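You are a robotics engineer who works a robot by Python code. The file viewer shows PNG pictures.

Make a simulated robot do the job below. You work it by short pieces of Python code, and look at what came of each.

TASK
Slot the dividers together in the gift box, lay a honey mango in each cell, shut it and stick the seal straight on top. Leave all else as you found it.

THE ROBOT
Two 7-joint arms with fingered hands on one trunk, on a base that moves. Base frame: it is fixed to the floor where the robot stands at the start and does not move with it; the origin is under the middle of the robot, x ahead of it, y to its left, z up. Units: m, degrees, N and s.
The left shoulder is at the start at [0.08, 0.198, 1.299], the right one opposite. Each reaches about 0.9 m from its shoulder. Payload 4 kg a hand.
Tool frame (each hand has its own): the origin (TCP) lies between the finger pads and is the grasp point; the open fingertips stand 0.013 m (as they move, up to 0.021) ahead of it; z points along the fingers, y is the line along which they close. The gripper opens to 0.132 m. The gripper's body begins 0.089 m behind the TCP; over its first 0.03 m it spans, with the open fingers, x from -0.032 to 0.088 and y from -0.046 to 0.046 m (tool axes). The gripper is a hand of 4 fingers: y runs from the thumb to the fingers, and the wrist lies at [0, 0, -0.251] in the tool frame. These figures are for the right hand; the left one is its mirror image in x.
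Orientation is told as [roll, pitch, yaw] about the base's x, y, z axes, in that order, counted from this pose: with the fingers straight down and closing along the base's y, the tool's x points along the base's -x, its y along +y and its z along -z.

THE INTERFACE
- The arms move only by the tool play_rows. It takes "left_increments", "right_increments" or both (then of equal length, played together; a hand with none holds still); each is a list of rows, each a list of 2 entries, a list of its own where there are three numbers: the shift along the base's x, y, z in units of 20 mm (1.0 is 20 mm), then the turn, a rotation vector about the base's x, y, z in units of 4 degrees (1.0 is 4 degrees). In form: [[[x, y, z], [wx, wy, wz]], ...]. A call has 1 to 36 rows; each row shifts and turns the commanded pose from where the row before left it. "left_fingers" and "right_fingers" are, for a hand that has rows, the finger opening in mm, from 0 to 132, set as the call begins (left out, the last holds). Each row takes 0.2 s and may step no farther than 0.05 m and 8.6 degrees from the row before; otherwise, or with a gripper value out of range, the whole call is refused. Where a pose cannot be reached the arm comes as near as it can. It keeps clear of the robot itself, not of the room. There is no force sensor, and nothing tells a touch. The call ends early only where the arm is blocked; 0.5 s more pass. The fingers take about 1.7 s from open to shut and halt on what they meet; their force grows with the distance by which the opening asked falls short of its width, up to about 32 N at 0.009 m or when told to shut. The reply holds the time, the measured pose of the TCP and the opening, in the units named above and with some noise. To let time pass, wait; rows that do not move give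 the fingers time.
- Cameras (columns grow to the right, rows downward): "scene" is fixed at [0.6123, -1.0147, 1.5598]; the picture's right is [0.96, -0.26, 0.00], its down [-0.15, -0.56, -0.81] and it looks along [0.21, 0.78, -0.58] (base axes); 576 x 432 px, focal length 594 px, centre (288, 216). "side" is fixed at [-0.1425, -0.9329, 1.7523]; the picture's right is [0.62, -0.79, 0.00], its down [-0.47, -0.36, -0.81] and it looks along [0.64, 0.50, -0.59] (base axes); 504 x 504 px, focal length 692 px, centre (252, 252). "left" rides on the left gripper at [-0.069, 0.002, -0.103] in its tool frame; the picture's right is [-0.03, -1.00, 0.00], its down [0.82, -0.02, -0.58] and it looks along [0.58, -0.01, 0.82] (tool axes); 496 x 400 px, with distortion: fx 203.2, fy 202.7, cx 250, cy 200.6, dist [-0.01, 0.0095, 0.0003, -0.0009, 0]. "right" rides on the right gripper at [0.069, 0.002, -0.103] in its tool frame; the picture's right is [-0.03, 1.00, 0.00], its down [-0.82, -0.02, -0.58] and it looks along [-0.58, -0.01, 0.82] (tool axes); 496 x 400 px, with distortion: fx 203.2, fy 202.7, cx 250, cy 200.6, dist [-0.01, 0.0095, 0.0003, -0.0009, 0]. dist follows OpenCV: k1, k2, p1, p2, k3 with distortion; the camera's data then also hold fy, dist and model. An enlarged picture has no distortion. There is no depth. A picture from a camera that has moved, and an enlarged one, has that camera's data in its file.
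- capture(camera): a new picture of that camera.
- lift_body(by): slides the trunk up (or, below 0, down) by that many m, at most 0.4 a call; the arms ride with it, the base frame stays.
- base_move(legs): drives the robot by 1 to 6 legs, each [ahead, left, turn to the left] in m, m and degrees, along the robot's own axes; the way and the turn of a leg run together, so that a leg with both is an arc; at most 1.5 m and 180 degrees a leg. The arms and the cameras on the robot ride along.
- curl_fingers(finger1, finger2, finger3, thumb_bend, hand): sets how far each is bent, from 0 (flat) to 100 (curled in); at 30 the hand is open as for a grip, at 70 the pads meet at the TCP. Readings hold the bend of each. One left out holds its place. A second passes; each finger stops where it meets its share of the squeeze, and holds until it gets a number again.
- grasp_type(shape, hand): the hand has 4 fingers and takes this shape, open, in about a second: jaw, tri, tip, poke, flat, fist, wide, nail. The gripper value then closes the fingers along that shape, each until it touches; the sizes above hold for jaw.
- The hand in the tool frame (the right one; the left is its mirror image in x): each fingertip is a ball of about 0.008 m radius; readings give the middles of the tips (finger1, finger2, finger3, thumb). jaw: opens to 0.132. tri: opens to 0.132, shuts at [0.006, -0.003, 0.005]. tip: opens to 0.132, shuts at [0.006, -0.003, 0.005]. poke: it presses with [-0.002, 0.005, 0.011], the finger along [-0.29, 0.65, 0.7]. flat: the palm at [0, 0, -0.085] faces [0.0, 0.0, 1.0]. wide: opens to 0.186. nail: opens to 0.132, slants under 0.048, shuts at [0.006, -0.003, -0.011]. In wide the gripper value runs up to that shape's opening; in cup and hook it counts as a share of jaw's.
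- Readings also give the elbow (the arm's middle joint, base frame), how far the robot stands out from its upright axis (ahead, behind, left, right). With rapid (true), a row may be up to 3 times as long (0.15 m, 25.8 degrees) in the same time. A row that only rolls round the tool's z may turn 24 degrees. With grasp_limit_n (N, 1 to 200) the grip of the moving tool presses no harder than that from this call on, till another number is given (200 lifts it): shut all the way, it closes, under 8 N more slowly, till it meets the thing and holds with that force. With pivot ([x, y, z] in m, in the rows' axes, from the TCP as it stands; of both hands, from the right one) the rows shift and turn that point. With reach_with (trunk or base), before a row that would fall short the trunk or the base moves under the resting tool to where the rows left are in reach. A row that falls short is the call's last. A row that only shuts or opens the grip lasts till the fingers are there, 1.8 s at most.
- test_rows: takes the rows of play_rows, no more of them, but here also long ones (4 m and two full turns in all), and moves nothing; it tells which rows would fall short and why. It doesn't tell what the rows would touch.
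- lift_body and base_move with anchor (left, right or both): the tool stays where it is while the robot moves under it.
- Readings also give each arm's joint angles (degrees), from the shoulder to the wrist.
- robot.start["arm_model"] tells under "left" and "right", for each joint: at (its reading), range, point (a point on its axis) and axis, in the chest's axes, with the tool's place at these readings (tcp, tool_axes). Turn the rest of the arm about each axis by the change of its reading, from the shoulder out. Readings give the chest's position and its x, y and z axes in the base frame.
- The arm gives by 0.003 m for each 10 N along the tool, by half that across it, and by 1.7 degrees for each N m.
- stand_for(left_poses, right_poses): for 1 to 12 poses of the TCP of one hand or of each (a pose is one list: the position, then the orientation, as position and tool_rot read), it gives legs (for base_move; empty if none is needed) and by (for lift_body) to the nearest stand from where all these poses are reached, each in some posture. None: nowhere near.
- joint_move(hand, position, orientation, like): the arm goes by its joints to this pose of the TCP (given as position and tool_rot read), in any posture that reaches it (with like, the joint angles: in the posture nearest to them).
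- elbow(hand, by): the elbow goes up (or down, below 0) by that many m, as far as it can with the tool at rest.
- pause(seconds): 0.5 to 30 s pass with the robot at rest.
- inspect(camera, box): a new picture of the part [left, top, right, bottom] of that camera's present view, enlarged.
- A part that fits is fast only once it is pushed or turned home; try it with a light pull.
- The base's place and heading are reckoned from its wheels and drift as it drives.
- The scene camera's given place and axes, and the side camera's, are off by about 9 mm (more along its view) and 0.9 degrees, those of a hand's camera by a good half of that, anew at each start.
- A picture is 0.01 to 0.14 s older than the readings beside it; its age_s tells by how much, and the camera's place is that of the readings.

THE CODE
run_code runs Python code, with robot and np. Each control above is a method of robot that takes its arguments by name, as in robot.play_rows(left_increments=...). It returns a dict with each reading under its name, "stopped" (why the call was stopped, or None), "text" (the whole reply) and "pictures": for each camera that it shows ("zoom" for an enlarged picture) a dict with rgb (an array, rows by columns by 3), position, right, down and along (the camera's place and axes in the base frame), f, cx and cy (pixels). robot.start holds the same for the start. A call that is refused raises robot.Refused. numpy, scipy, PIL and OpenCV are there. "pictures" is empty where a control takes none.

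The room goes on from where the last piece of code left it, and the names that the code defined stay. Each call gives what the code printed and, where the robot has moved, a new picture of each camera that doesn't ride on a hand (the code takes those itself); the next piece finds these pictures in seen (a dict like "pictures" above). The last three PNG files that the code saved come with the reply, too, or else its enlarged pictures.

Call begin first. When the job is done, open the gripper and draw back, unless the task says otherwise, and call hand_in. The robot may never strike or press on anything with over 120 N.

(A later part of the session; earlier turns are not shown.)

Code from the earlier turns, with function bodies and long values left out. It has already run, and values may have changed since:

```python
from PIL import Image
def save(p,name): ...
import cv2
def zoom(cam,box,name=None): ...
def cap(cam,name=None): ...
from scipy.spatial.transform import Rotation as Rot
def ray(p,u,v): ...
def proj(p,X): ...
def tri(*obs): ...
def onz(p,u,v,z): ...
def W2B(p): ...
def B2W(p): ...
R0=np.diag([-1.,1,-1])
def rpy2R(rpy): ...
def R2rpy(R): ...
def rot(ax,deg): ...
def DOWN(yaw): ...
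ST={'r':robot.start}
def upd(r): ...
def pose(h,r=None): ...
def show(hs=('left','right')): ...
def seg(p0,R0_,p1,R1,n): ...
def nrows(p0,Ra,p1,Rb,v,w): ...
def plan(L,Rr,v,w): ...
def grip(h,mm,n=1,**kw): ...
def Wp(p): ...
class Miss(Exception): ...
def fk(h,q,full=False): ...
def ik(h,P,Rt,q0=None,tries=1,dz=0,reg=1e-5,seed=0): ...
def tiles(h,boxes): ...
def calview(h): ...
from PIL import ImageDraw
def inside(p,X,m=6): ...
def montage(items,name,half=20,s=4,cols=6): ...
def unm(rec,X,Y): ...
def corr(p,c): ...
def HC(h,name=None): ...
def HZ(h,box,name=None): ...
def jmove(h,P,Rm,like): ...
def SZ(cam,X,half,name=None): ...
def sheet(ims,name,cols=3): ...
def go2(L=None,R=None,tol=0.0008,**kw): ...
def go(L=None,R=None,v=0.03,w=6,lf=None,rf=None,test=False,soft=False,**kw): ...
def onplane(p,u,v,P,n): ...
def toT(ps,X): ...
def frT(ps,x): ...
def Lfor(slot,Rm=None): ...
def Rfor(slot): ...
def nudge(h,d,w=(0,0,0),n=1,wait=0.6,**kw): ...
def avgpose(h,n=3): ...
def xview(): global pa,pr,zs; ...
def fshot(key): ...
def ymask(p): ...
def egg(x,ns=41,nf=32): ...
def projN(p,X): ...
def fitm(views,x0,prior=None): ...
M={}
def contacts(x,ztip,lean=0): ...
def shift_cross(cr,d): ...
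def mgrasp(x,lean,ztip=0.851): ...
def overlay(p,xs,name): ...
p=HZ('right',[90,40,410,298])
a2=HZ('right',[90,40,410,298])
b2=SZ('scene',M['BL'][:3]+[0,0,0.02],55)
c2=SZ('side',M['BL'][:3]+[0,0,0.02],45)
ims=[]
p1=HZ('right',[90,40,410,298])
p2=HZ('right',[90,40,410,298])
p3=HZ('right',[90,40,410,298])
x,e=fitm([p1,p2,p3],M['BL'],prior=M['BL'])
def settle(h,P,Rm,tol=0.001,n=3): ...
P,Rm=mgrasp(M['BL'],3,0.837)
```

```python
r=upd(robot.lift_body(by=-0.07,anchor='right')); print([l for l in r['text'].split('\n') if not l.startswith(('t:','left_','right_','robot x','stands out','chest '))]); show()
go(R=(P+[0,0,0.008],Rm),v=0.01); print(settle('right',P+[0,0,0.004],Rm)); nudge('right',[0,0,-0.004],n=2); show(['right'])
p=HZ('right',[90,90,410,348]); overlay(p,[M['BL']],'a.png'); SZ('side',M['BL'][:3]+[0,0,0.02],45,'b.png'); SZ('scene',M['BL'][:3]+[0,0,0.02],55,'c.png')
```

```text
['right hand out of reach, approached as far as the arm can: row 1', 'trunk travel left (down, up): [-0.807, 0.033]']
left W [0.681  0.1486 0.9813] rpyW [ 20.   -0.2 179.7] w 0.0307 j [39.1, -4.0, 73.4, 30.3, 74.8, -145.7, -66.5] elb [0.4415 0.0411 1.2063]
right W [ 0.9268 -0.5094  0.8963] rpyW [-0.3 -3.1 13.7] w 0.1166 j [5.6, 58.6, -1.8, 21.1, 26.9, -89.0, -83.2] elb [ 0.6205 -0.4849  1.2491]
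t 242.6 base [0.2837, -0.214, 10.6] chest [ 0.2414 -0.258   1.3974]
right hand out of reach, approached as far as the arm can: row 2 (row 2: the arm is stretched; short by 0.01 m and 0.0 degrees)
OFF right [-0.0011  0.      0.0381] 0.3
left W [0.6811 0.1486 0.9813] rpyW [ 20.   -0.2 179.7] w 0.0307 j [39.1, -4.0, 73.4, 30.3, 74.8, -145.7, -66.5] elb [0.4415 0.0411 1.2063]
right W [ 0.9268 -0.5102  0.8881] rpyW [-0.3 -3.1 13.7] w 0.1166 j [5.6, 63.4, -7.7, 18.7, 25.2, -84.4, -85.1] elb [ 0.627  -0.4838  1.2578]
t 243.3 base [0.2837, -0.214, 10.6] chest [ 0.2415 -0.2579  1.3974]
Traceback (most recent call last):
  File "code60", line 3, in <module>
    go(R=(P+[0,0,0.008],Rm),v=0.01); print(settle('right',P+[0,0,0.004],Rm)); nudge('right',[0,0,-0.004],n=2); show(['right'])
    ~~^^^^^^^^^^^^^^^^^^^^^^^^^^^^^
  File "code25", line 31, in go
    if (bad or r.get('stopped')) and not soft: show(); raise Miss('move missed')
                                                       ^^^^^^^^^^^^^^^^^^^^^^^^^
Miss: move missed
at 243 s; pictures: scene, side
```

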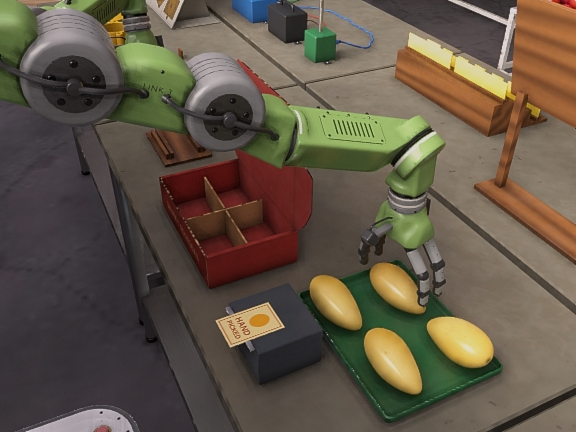

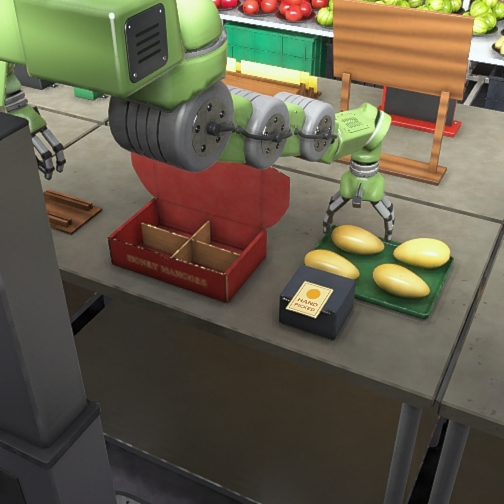

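```python
pL,RL=pose('left')
go(R=(P+[-0.01,0,0.14],Rm),L=([0.70,0.17,1.04],RL),v=0.02); show()
r=upd(robot.lift_body(by=-0.08)); print(r['trunk travel left (down, up)']); show()
go(R=[(P+[0,0,0.055],Rm),(P,Rm)],test=True,v=0.01)
```

```text
OFF right [-0.0038  0.0018  0.0006] 0.3
left W [0.7005 0.1693 1.0406] rpyW [ 20.   -0.1 179.7] w 0.0307 j [39.7, 5.3, 79.2, 17.4, 79.7, -151.4, -61.7] elb [0.4619 0.0575 1.252 ]
right W [ 0.9141 -0.5084  0.9826] rpyW [-0.2 -3.  13.8] w 0.1166 j [5.5, 44.5, 10.2, 46.8, 42.8, -121.9, -67.0] elb [ 0.5955 -0.4814  1.2095]
t 245.3 base [0.2837, -0.214, 10.6] chest [ 0.2414 -0.2578  1.3974]
[-0.727, 0.113]
left W [0.6988 0.1681 0.9617] rpyW [ 20.   -0.1 179.8] w 0.0307 j [39.7, 5.3, 80.1, 16.1, 78.7, -150.3, -62.8] elb [0.4623 0.0574 1.1758]
right W [ 0.9154 -0.5077  0.9027] rpyW [-0.2 -3.  13.8] w 0.1166 j [5.5, 44.9, 9.3, 47.3, 42.9, -121.9, -67.0] elb [ 0.5925 -0.4802  1.1299]
t 246.8 base [0.2837, -0.214, 10.6] chest [ 0.2432 -0.2577  1.3174]
every row is in reach
at 247 s; pictures: scene, side
```

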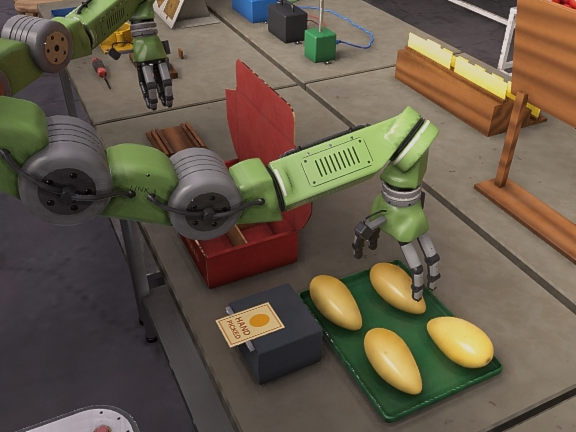

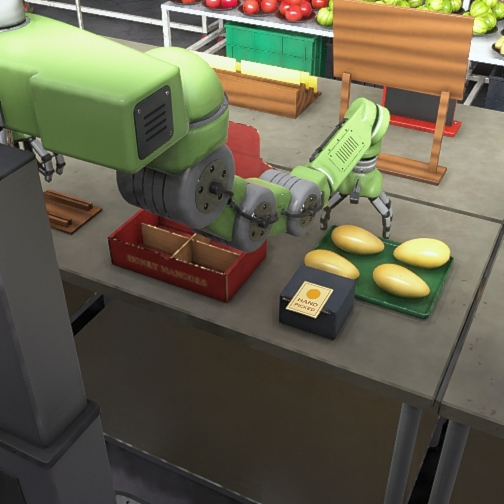

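```python
go(R=(P+[0,0,0.055],Rm),v=0.01); go(R=(P+[0,0,0.010],Rm),v=0.01); print(settle('right',P+[0,0,0.005],Rm)); nudge('right',[0,0,-0.005],n=2); show(['right'])
p=HZ('right',[90,90,410,348]); overlay(p,[M['BL']],'a.png'); SZ('side',M['BL'][:3]+[0,0,0.02],45,'b.png'); SZ('scene',M['BL'][:3]+[0,0,0.02],55,'c.png')
```

```text
[ 0.0009  0.0001 -0.0002]
right W [ 0.9293 -0.5105  0.8412] rpyW [ 0.1 -3.  13.6] w 0.1166 j [5.8, 56.1, -3.2, 33.3, 32.0, -100.0, -78.7] elb [ 0.6108 -0.4835  1.1523]
t 252.4 base [0.2837, -0.214, 10.6] chest [ 0.2433 -0.2578  1.3174]
at 252 s; pictures: scene, side, a.png, b.png, c.png
```

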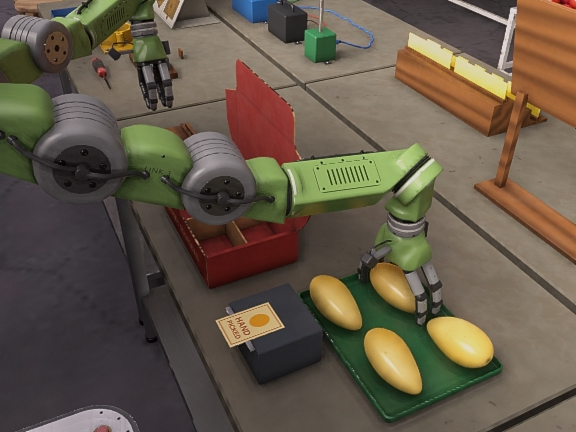

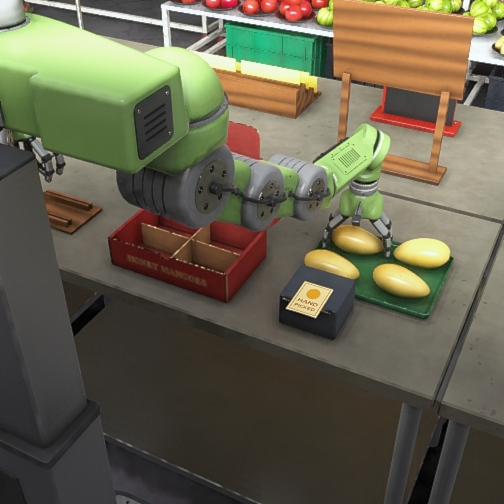

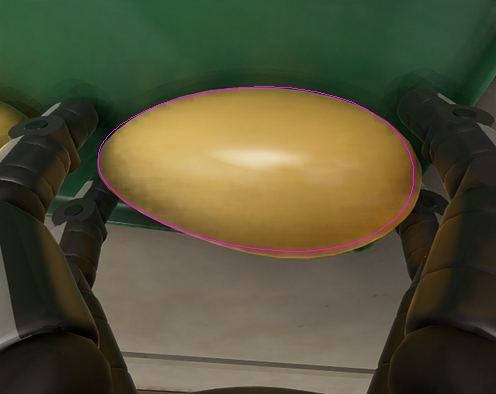

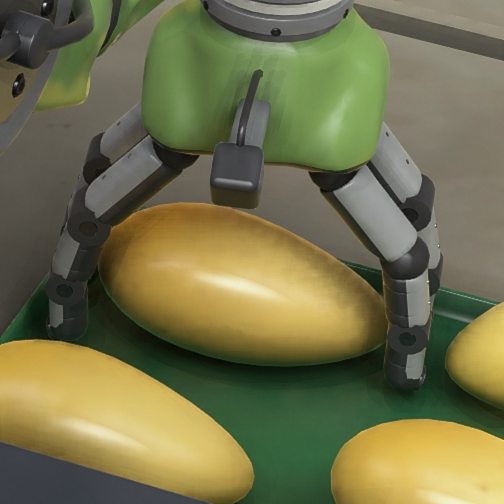

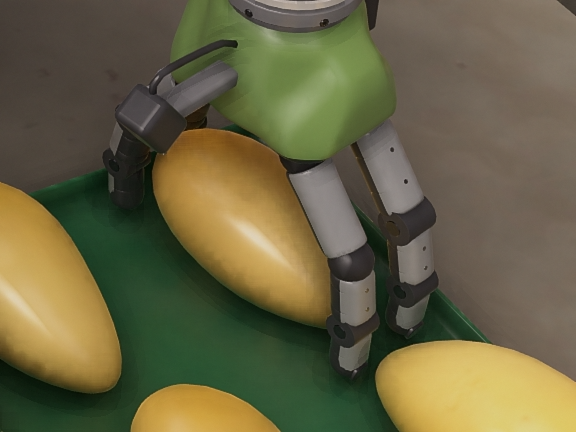

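```python
def fstate(h='right'):
    r=ST['r']; print(r[h+'_gripper_width'],r[h+'_bend'],[t[1] for t in r[h+'_fingertips']])
grip('right',0,grasp_limit_n=10); fstate(); upd(robot.pause(seconds=0.5)); fstate(); Pg=pose('right')
ims=[HZ('right',[90,90,410,348])['rgb'],SZ('side',M['BL'][:3]+[0,0,0.03],45)['rgb']]
for dz in(0.008,0.012):
    nudge('right',[0,0,dz],n=4); fstate()
    ims+=[HZ('right',[90,90,410,348])['rgb'],SZ('side',M['BL'][:3]+[0,0,0.03],45)['rgb']]
sheet(ims[0::2]+ims[1::2],'a.png',3)
```

```text
0.0858 [42.0, 44.0, 47.0, 43.0] [0.0543, 0.0504, -0.0448, -0.0566]
0.0846 [42.0, 44.0, 49.0, 43.0] [0.0543, 0.0504, -0.0421, -0.0566]
0.0806 [42.0, 44.0, 54.0, 43.0] [0.0557, 0.051, -0.0341, -0.0566]
0.0734 [44.0, 47.0, 58.0, 45.0] [0.0514, 0.0462, -0.0283, -0.0522]
at 259 s; pictures: scene, side, a.png
```

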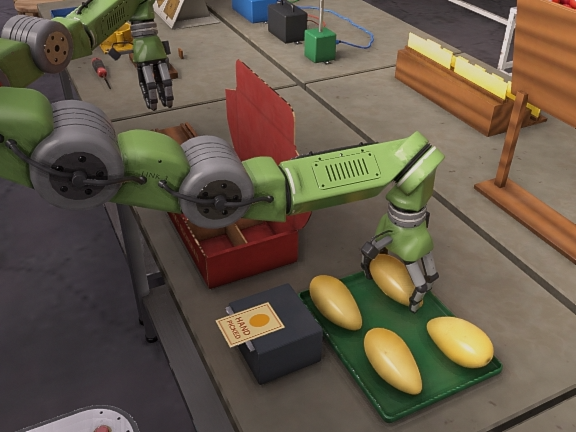

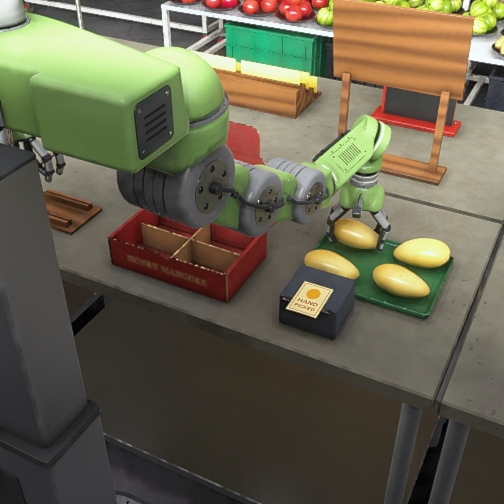

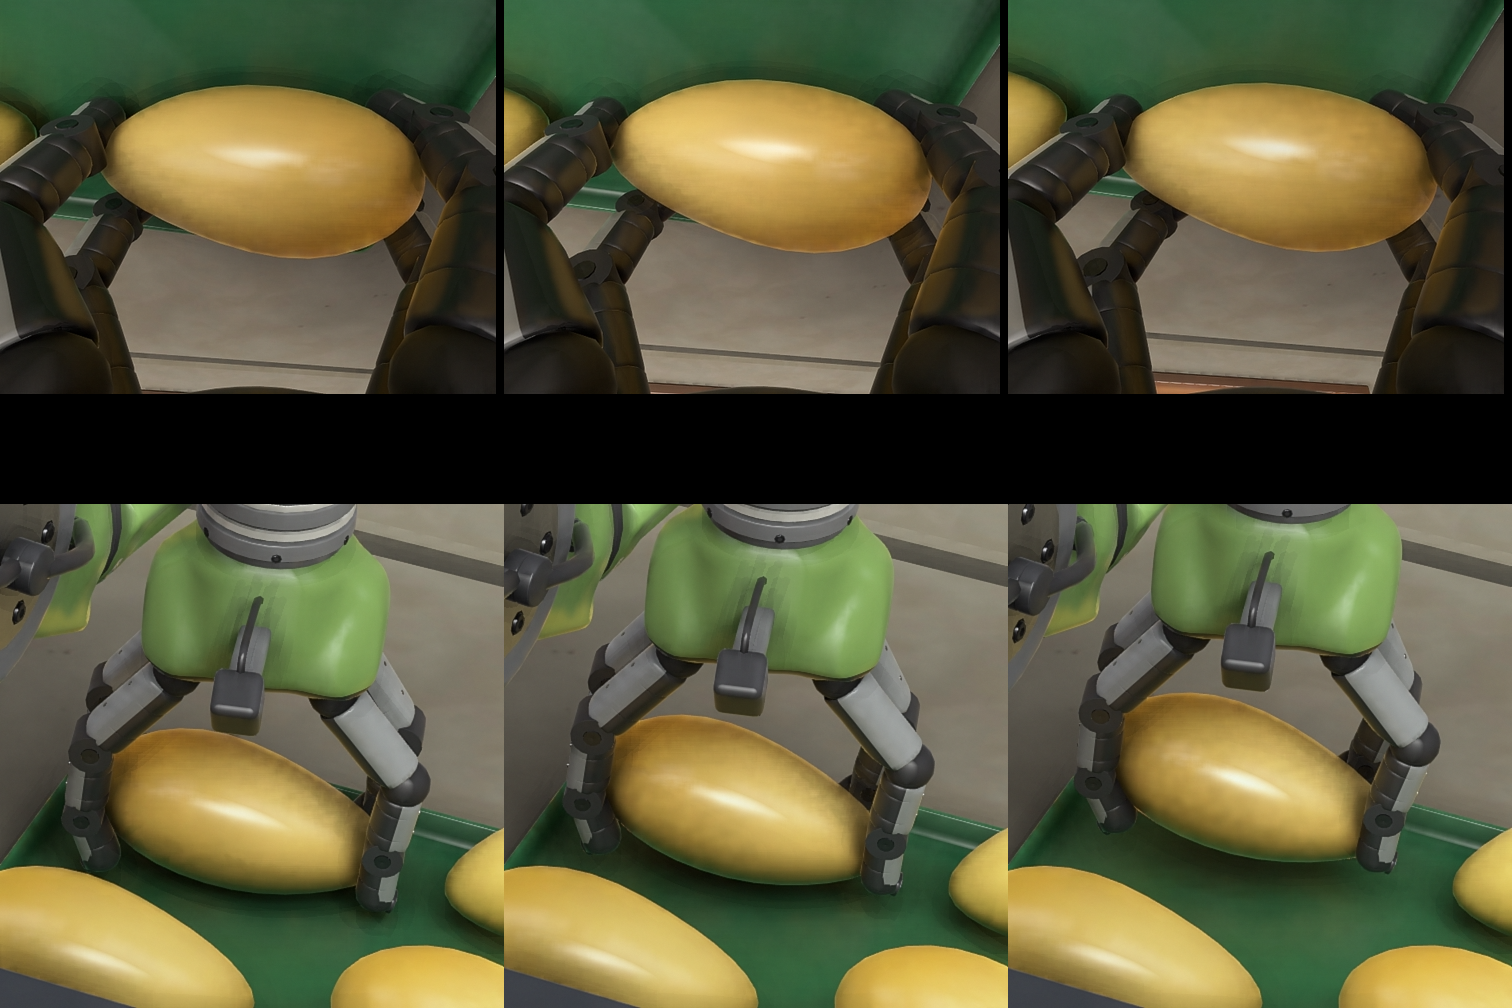

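```python
for i in range(3): upd(robot.pause(seconds=1)); fstate()
ph=HZ('right',[90,90,410,348]); ps=pose('right')
x0=M['BL'].copy(); x0[2]+=0.018
x,e=fitm([ph],x0,prior=M['BL']); print(x,e,'in tool',toT(ps,x[:3]), 'tips',ST['r']['right_fingertips'])
overlay(ph,[x],'a.png'); SZ('scene',M['BL'][:3]+[0,0,0.03],45,'b.png')
```

```text
0.0733 [44.0, 47.0, 58.0, 45.0] [0.0514, 0.0462, -0.0283, -0.0522]
0.0732 [44.0, 47.0, 58.0, 45.0] [0.0511, 0.0462, -0.0283, -0.0522]
0.0727 [44.0, 47.0, 58.0, 45.0] [0.0495, 0.0449, -0.0283, -0.0513]
[ 0.927  -0.5051  0.8671  9.8312 11.2539  0.0609  0.0333  0.0255  0.0979  0.0129  0.0006] 0.8482757835211601 in tool [ 0.0006  0.0047 -0.0039] tips [[0.0186, 0.0495, 0.0049], [-0.0177, 0.0449, 0.0047], [-0.0178, -0.0283, 0.0049], [0.019, -0.0513, 0.0053]]
at 262 s; pictures: scene, side, a.png, b.png
```

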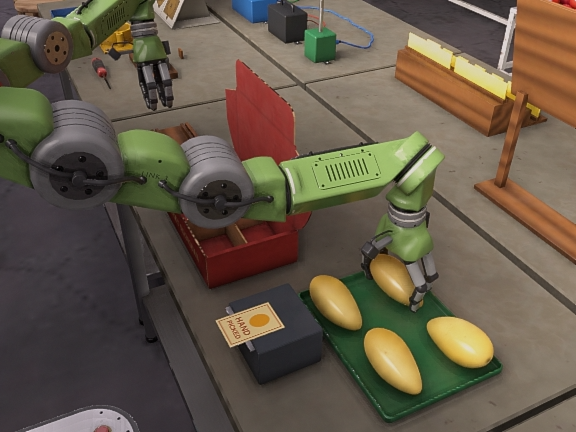

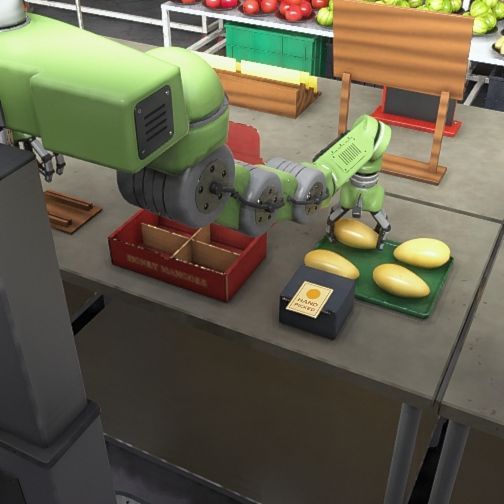

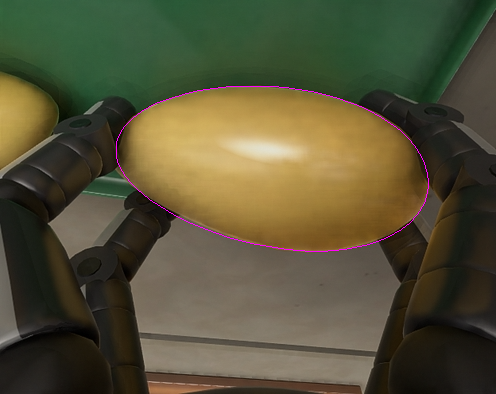

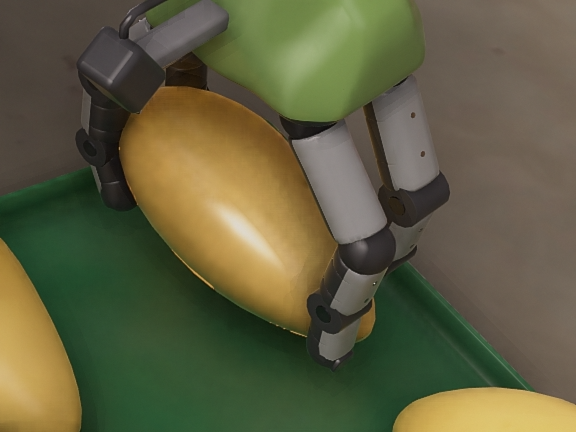

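```python
upd(robot.lift_body(by=0.10)); fstate()
RC=lambda lean,yaw=0.7: rot('z',yaw)@rot('y',-lean)@R0
go(R=[([0.72,-0.52,0.965],RC(9)),([0.72,-0.127,0.965],RC(9)),([0.755,-0.127,0.94],RC(9))],v=0.02,w=4); upd(robot.pause(seconds=0.6)); fstate(); show()
ph=HC('right','a.png'); SZ('scene',[0.75,-0.13,0.92],70,'b.png'); SZ('side',[0.75,-0.13,0.92],60,'c.png')
```

```text
0.0731 [44.0, 47.0, 58.0, 45.0] [0.0514, 0.0449, -0.0271, -0.0513]
0.0725 [45.0, 48.0, 58.0, 46.0] [0.0487, 0.0449, -0.0271, -0.0497]
left W [0.6997 0.1691 1.0607] rpyW [ 20.   -0.2 179.7] w 0.0307 j [39.5, 5.7, 82.3, 13.9, 79.2, -150.9, -62.0] elb [0.4612 0.0581 1.2735]
right W [ 0.7541 -0.1286  0.9421] rpyW [-0.3 -8.8  0.8] w 0.0725 j [-39.6, 20.6, 25.5, 56.7, 33.9, -118.0, -12.1] elb [ 0.4768 -0.3238  1.1609]
t 271.8 base [0.2837, -0.214, 10.6] chest [ 0.2429 -0.2555  1.4079]
at 272 s; pictures: scene, side, a.png, b.png, c.png
```

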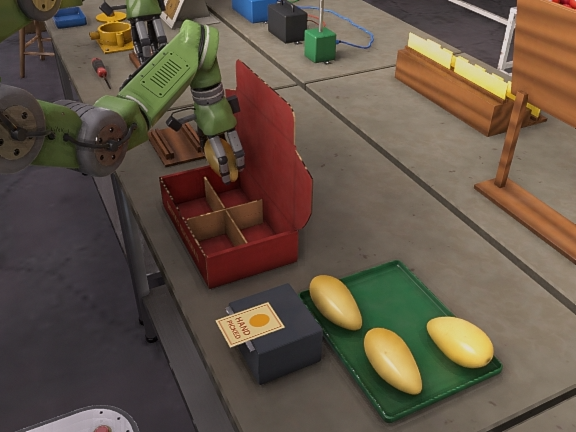

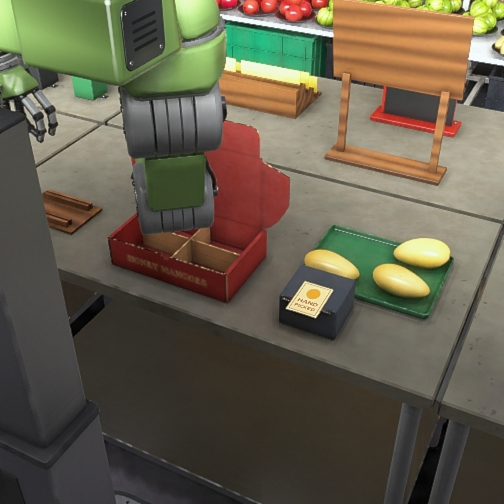

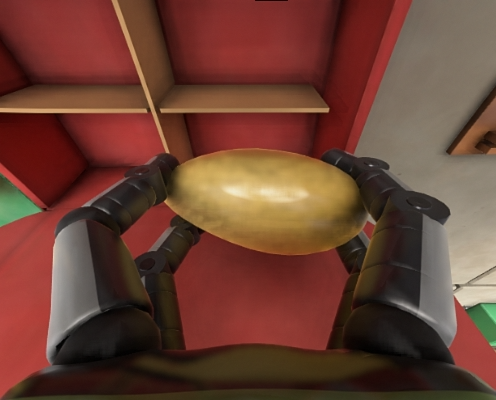

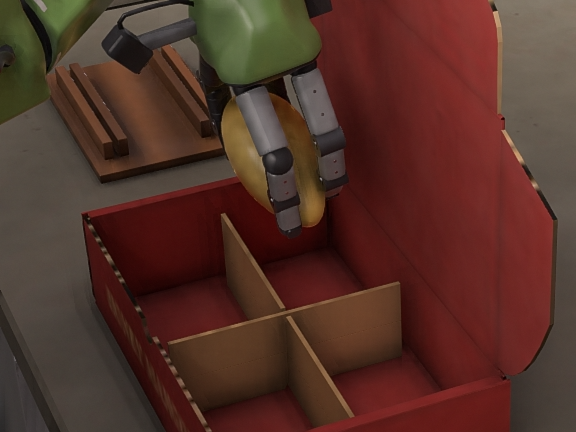

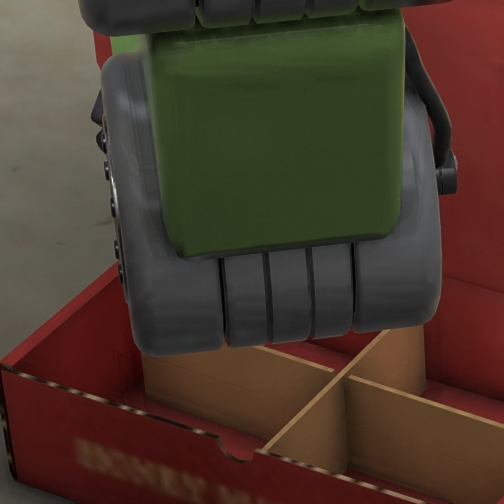

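```python
print('short',onz(ph,151,108,0.882),onz(ph,163,150,0.882),'long',onz(ph,240,110,0.882),onz(ph,329,109,0.882),'wall in',onz(ph,372,70,0.895),onz(ph,350,147,0.895))
CB=np.array([0.768,-0.128,0.0])
go(R=(CB+[0,0,0.915],RC(9)),v=0.008); print(settle('right',CB+[0,0,0.912],RC(9))); fstate()
ph=HC('right','a.png'); SZ('scene',[0.75,-0.13,0.92],60,'b.png')
```

```text
short [ 0.7218 -0.2016  0.882 ] [ 0.757  -0.2037  0.882 ] long [ 0.7245 -0.1355  0.882 ] [ 0.7249 -0.0688  0.882 ] wall in [ 0.6975 -0.0533  0.895 ] [ 0.7496 -0.0498  0.895 ]
[-0.0003  0.0002  0.0002]
0.0725 [45.0, 48.0, 59.0, 46.0] [0.0487, 0.0449, -0.0271, -0.0497]
at 277 s; pictures: scene, side, a.png, b.png
```

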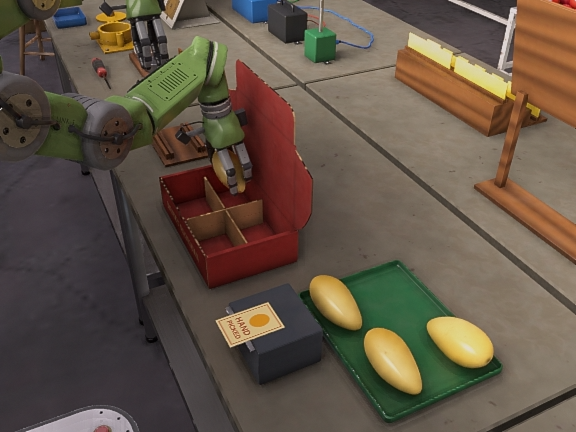

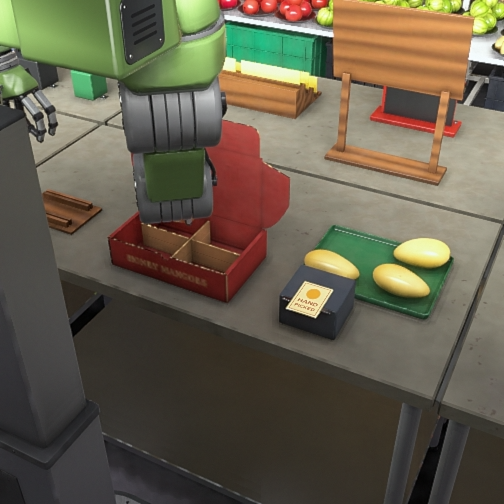

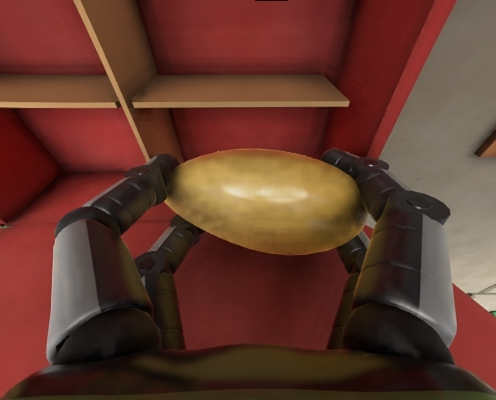

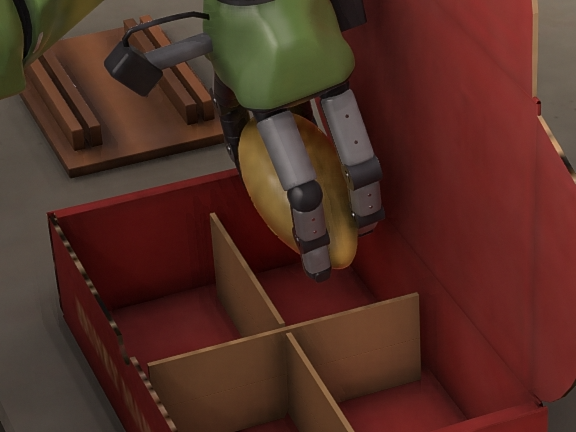

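```python
ims=[];hs=[]
for dz in(-0.025,-0.025):
    nudge('right',[0,0,dz],n=5); fstate(); print(pose('right')[0])
    ims.append(zoom('scene',[150,130,310,250])['rgb']); hs.append(cap('right')['rgb'])
sheet(ims+hs,'a.png',2)
```

```text
0.0724 [45.0, 48.0, 59.0, 46.0] [0.0487, 0.0449, -0.0271, -0.0497]
[ 0.7684 -0.128   0.8878]
0.0724 [45.0, 48.0, 59.0, 46.0] [0.0487, 0.0449, -0.0271, -0.0497]
[ 0.7683 -0.1278  0.8635]
at 281 s; pictures: scene, side, a.png
```

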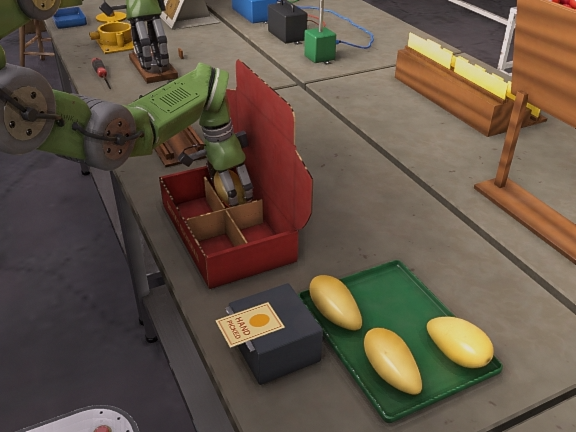

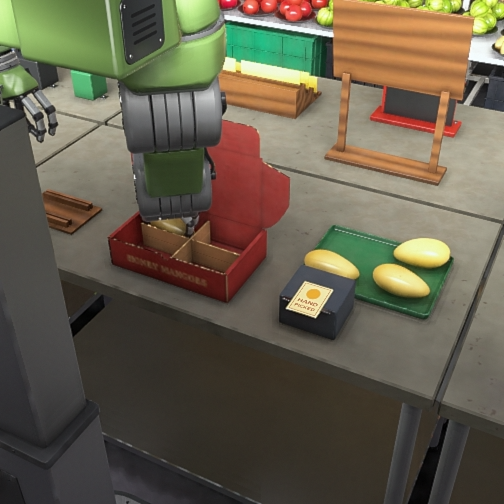

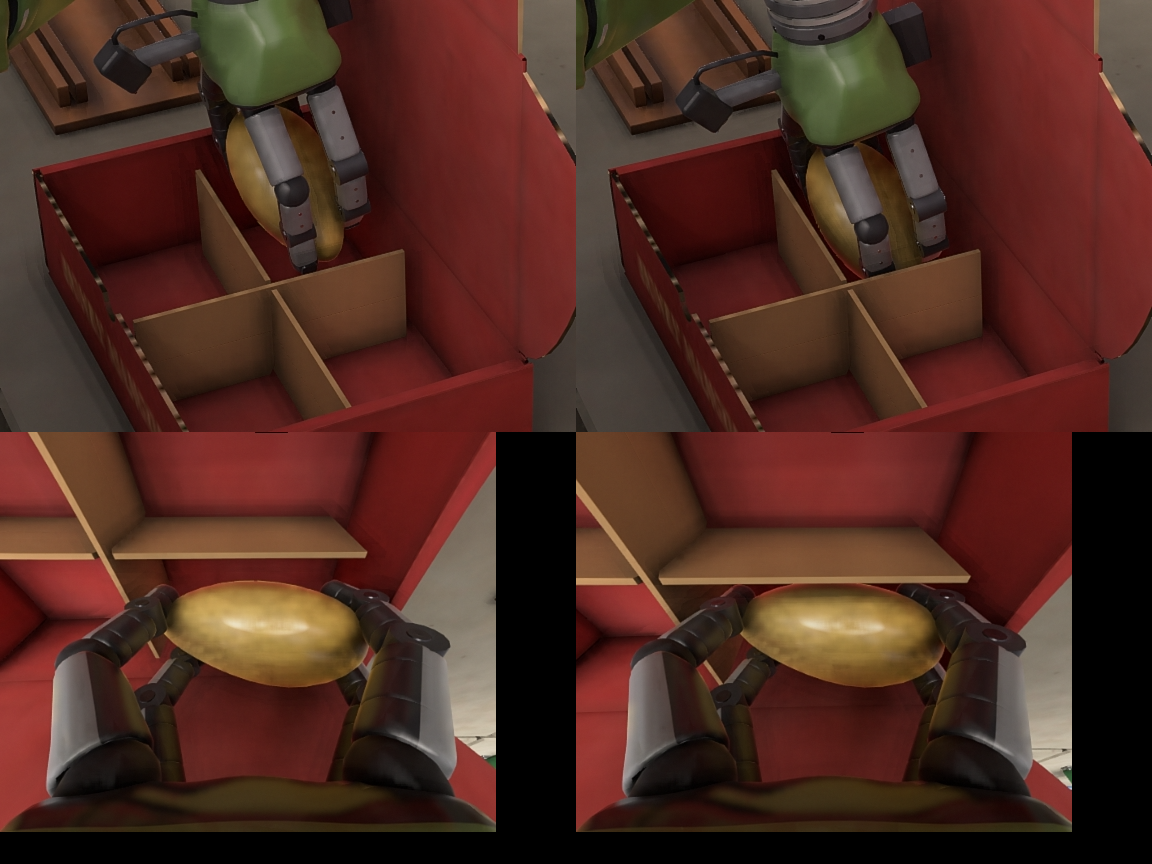

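```python
ims=[];hs=[]
for dz in(-0.015,-0.006):
    nudge('right',[0,0,dz],n=5); fstate(); print(pose('right')[0])
ims.append(zoom('scene',[150,130,310,250])['rgb']); hs.append(cap('right')['rgb'])
for mm in(90,104):
    grip('right',mm); upd(robot.pause(seconds=0.5)); fstate()
    ims.append(zoom('scene',[150,130,310,250])['rgb']); hs.append(cap('right')['rgb'])
sheet(ims+hs,'a.png',3)
```

```text
0.0724 [45.0, 48.0, 59.0, 46.0] [0.0487, 0.0449, -0.0271, -0.0497]
[ 0.7673 -0.1279  0.8484]
0.072 [45.0, 48.0, 59.0, 46.0] [0.0487, 0.0449, -0.0271, -0.0497]
[ 0.7682 -0.1274  0.8434]
0.0937 [41.0, 42.0, 43.0, 42.0] [0.058, 0.0541, -0.0528, -0.053]
0.1062 [36.0, 38.0, 39.0, 38.0] [0.0641, 0.0613, -0.0601, -0.0598]
at 288 s; pictures: scene, side, a.png
```

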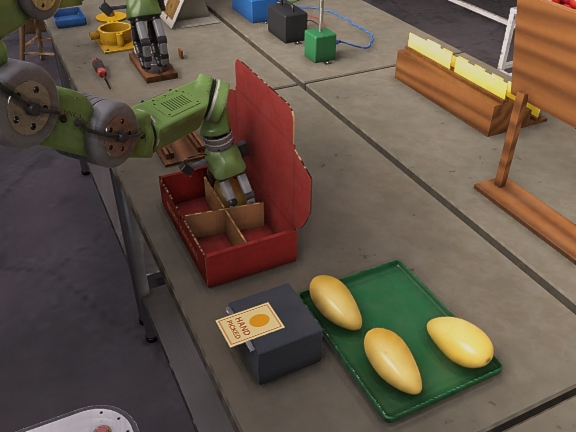

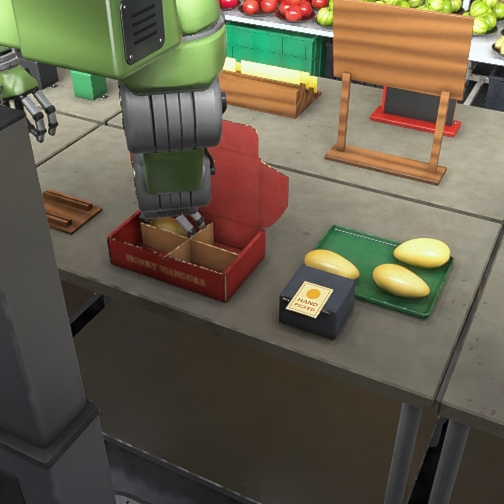

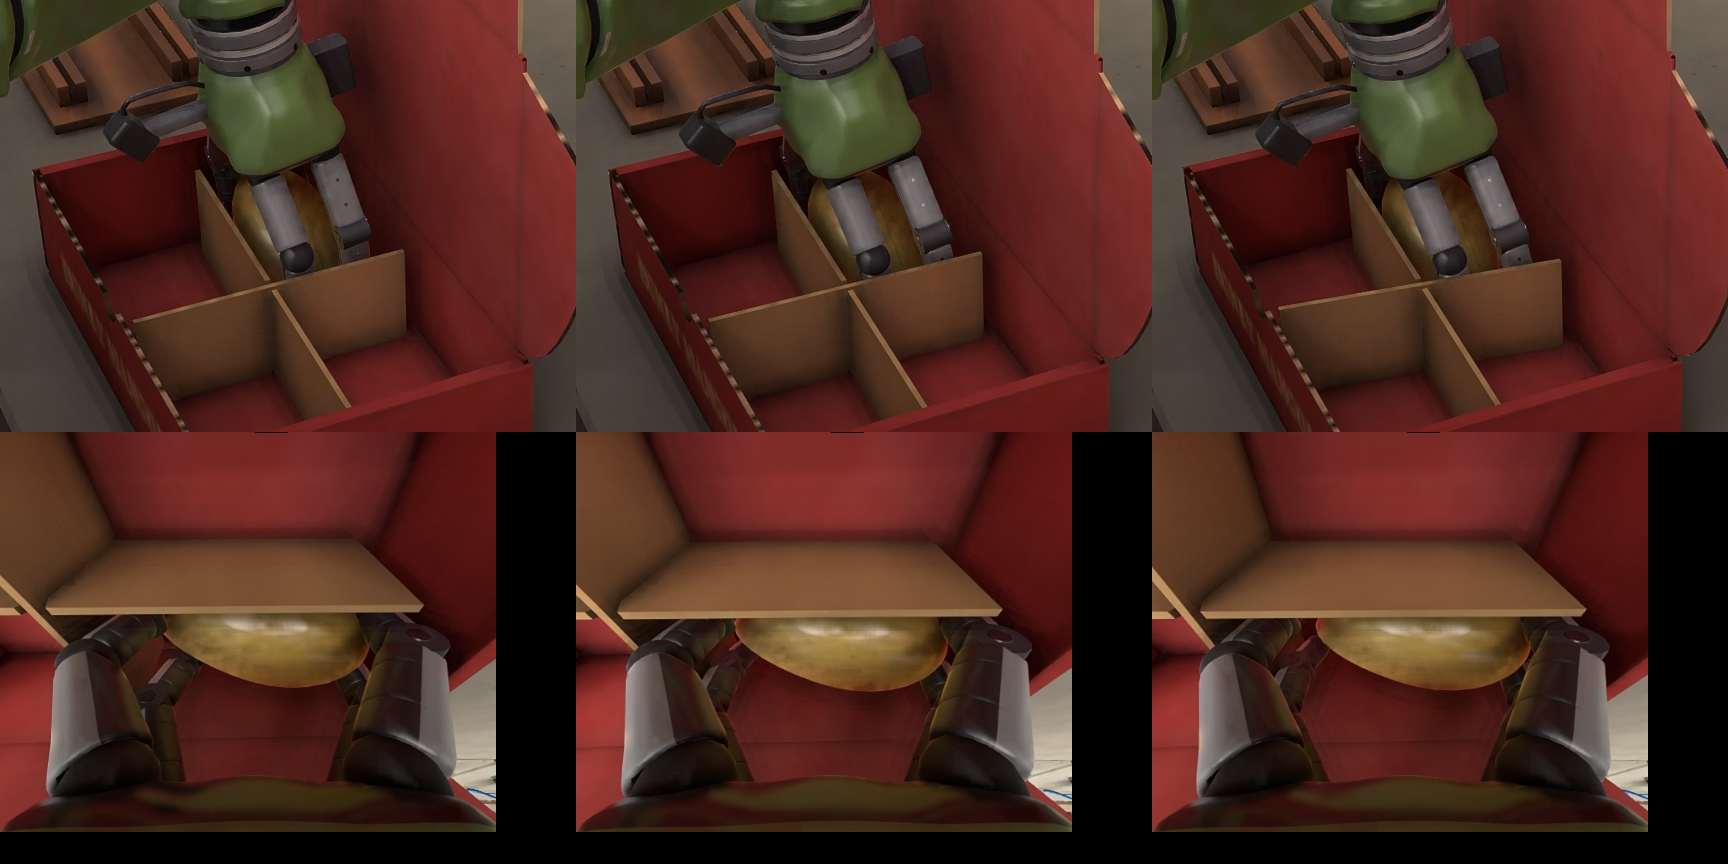

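```python
ims=[];hs=[]
for dz in(0.012,0.015,0.04):
    nudge('right',[-0.0005,-0.0003,dz],n=6); fstate(); print(pose('right')[0])
    ims.append(zoom('scene',[150,130,310,250])['rgb']); hs.append(cap('right')['rgb'])
sheet(ims+hs,'a.png',3)
```

```text
0.1064 [36.0, 38.0, 39.0, 38.0] [0.0641, 0.0613, -0.0601, -0.0598]
[ 0.768  -0.1279  0.8545]
0.1058 [36.0, 38.0, 39.0, 38.0] [0.0628, 0.0613, -0.0601, -0.0598]
[ 0.7667 -0.1292  0.8677]
0.1045 [38.0, 38.0, 39.0, 38.0] [0.0607, 0.0603, -0.0601, -0.0598]
[ 0.7671 -0.1283  0.9087]
at 295 s; pictures: scene, side, a.png
```

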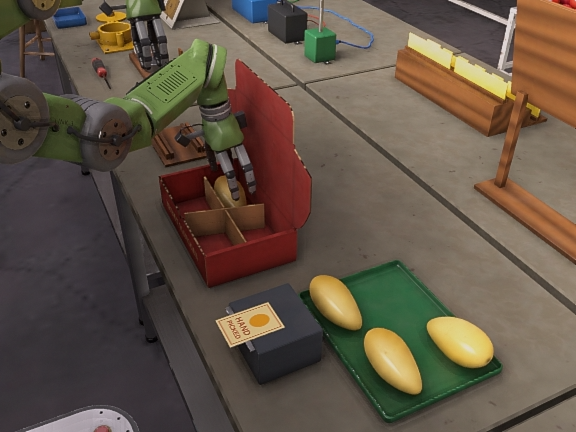

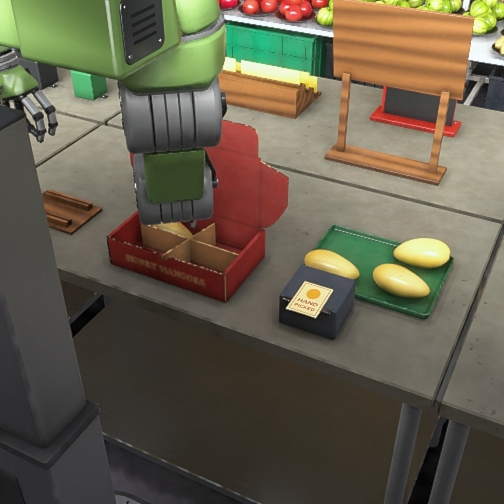

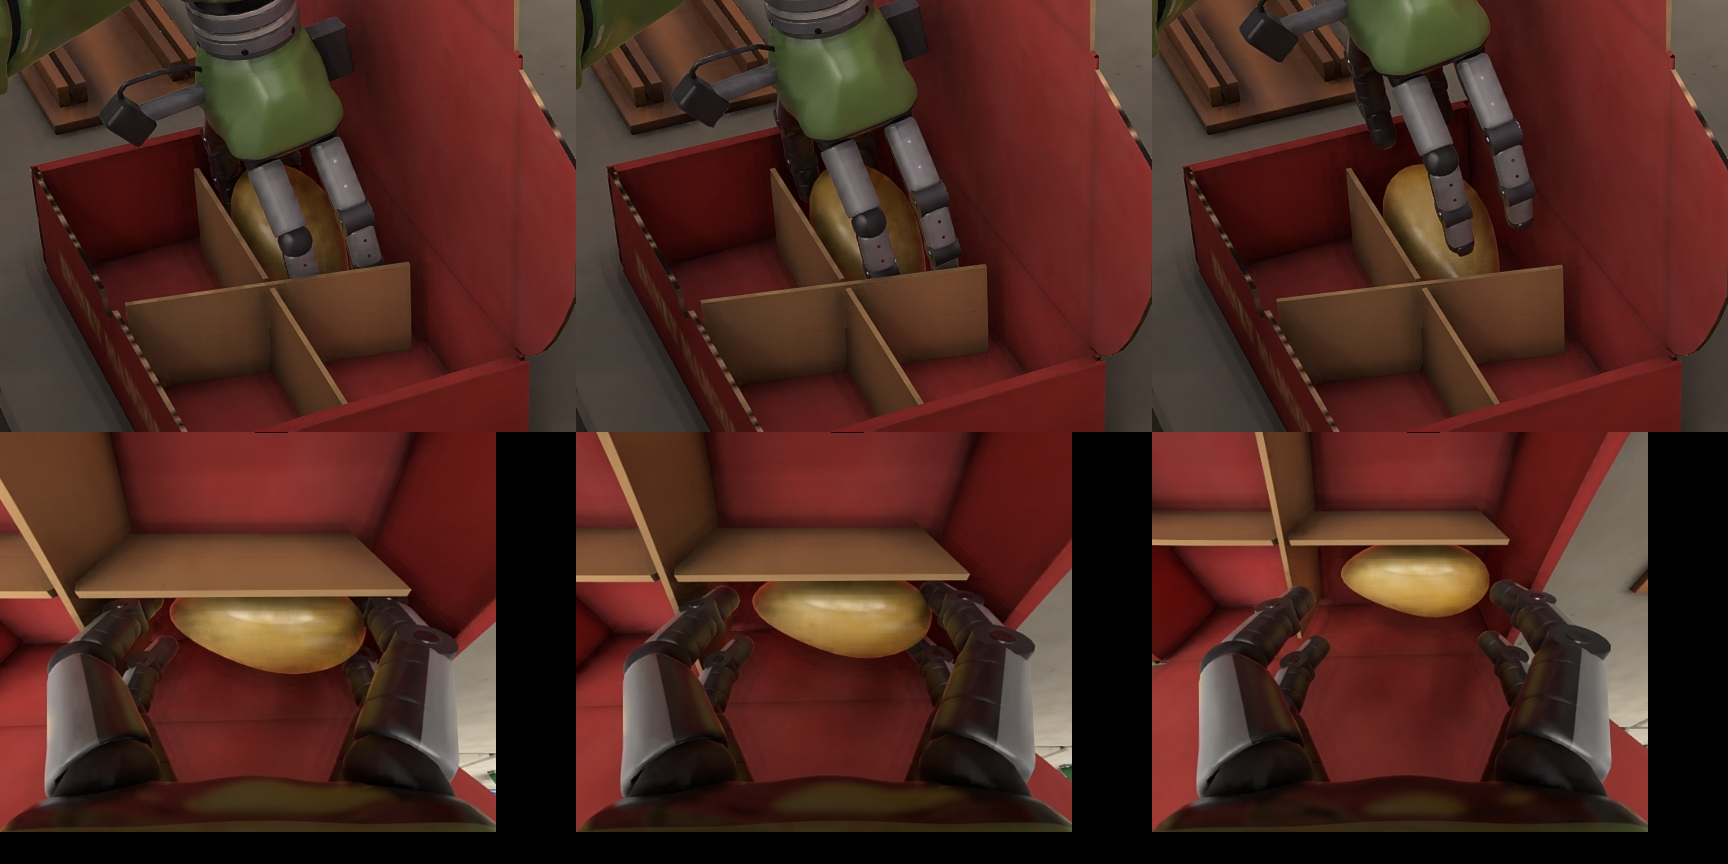

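```python
def boxview(name='a.png'):
    go(R=([0.715,-0.19,0.985],DOWN(0.9)),rf=132); upd(robot.pause(seconds=1.0))
    p=HZ('right',[60,0,440,306]); 
    # top-down picture of the planes z=0.882 (left) and z=0.895 (right), 2 px per mm, u up, v to the left
    p2=HZ('right',[60,0,250,153]);p3=HZ('right',[250,0,440,153]);p4=HZ('right',[90,100,280,253]);p5=HZ('right',[220,100,410,253])
    outs=[]
    for z in(0.882,0.895):
        us=np.arange(0.83,0.61,-0.0004);vs=np.arange(-0.02,-0.36,-0.0004);U,V=np.meshgrid(us,vs,indexing='ij');X=np.stack([U,V,0*U+z],-1).reshape(-1,3)
        o=np.zeros((*U.shape,3),np.uint8)
        for q in(p,p4,p5,p2,p3):
            c=projN(q,X).reshape(*U.shape,2).astype(np.float32)-0.5;H,Wd=q['rgb'].shape[:2];m=(c[...,0]>0)&(c[...,0]<Wd-1)&(c[...,1]>0)&(c[...,1]<H-1)
            o[m]=cv2.remap(q['rgb'],c[...,0],c[...,1],cv2.INTER_LINEAR)[m]
        im=Image.fromarray(np.clip(o.astype(float)**0.8*3.3,0,255).astype(np.uint8));d=ImageDraw.Draw(im)
        for v_ in np.arange(-0.04,-0.35,-0.02): x=(-0.02-v_)/0.0004;d.line([(x,0),(x,8)],fill=(0,255,255));d.text((x-12,9),f'{v_:.2f}',fill=(0,255,255))
        for u_ in np.arange(0.62,0.83,0.02): y=(0.83-u_)/0.0004;d.line([(0,y),(8,y)],fill=(0,255,255));d.text((10,y-5),f'{u_:.2f}',fill=(0,255,255))
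        outs.append(np.array(im))
    sheet(outs,name,1); return p
def tv(x,y): return np.array([0.83-(y%550)*0.0004,-0.02-x*0.0004])
nudge('right',[-0.02,0,0.04],n=3,wait=0); Vb=boxview()
```

```text
at 298 s; pictures: scene, side, a.png
```

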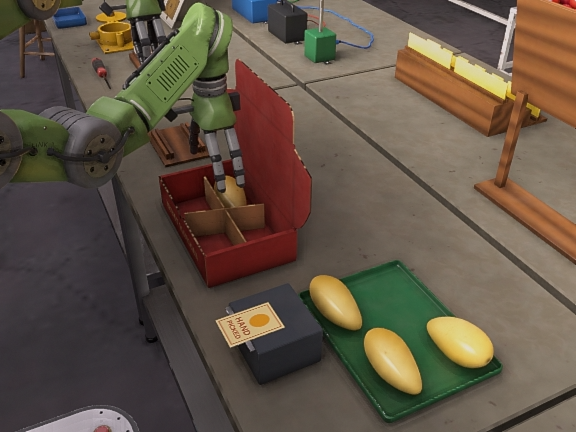

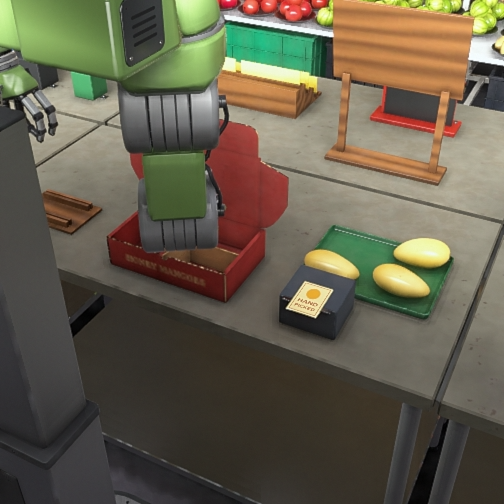

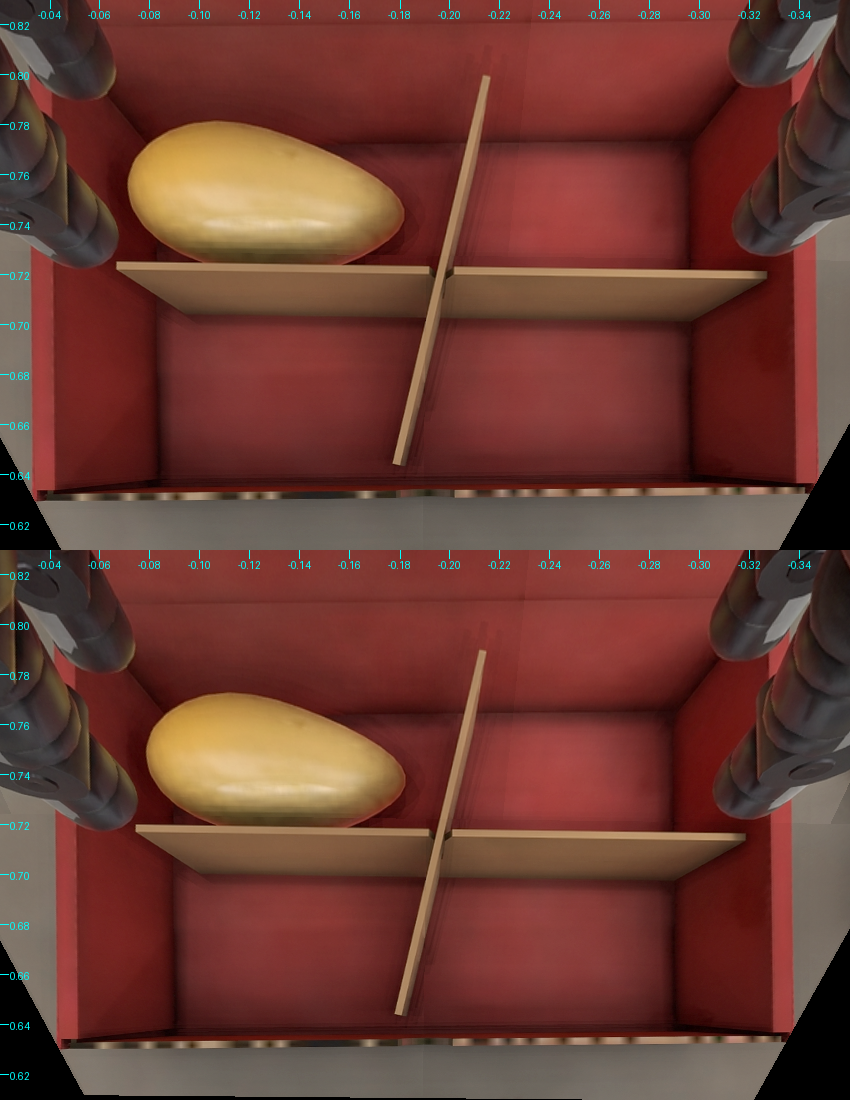

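```python
def set_cross(a,b,d,yaw_to):
    a=np.r_[a,0];b=np.r_[b,0];cr=(a+b)/2;yaw=np.degrees(np.arctan2(b[1]-a[1],b[0]-a[0]));print('cross',cr,yaw)
    Rm=DOWN(yaw)
    go(R=([cr[0]-0.003,cr[1],0.94],Rm),rf=18); grip('right',18)
    go(R=([cr[0],cr[1],0.90],Rm),v=0.01); settle('right',[cr[0],cr[1],0.90],Rm); nudge('right',[0,0,-0.0195],n=4)
    grip('right',0,grasp_limit_n=6); p0=pose('right')[0]; fstate()
    nudge('right',d,(0,0,yaw_to-yaw),n=int(max(2,np.linalg.norm(d)/0.002,abs(yaw_to-yaw)/2))); print('moved',pose('right')[0]-p0)
    grip('right',14); nudge('right',[0,0,0.035],n=5,wait=0)
set_cross(tv(399,464),tv(486,76),[0.001,0,0],3.0)
Vb=boxview()
```

```text
cross [ 0.722 -0.197  0.   ] -12.638210319398244
0.0 [70.0, 70.0, 70.0, 70.0] [0.0094, 0.0071, -0.0065, -0.0069]
moved [0.0001 0.0001 0.    ]
at 315 s; pictures: scene, side, a.png
```

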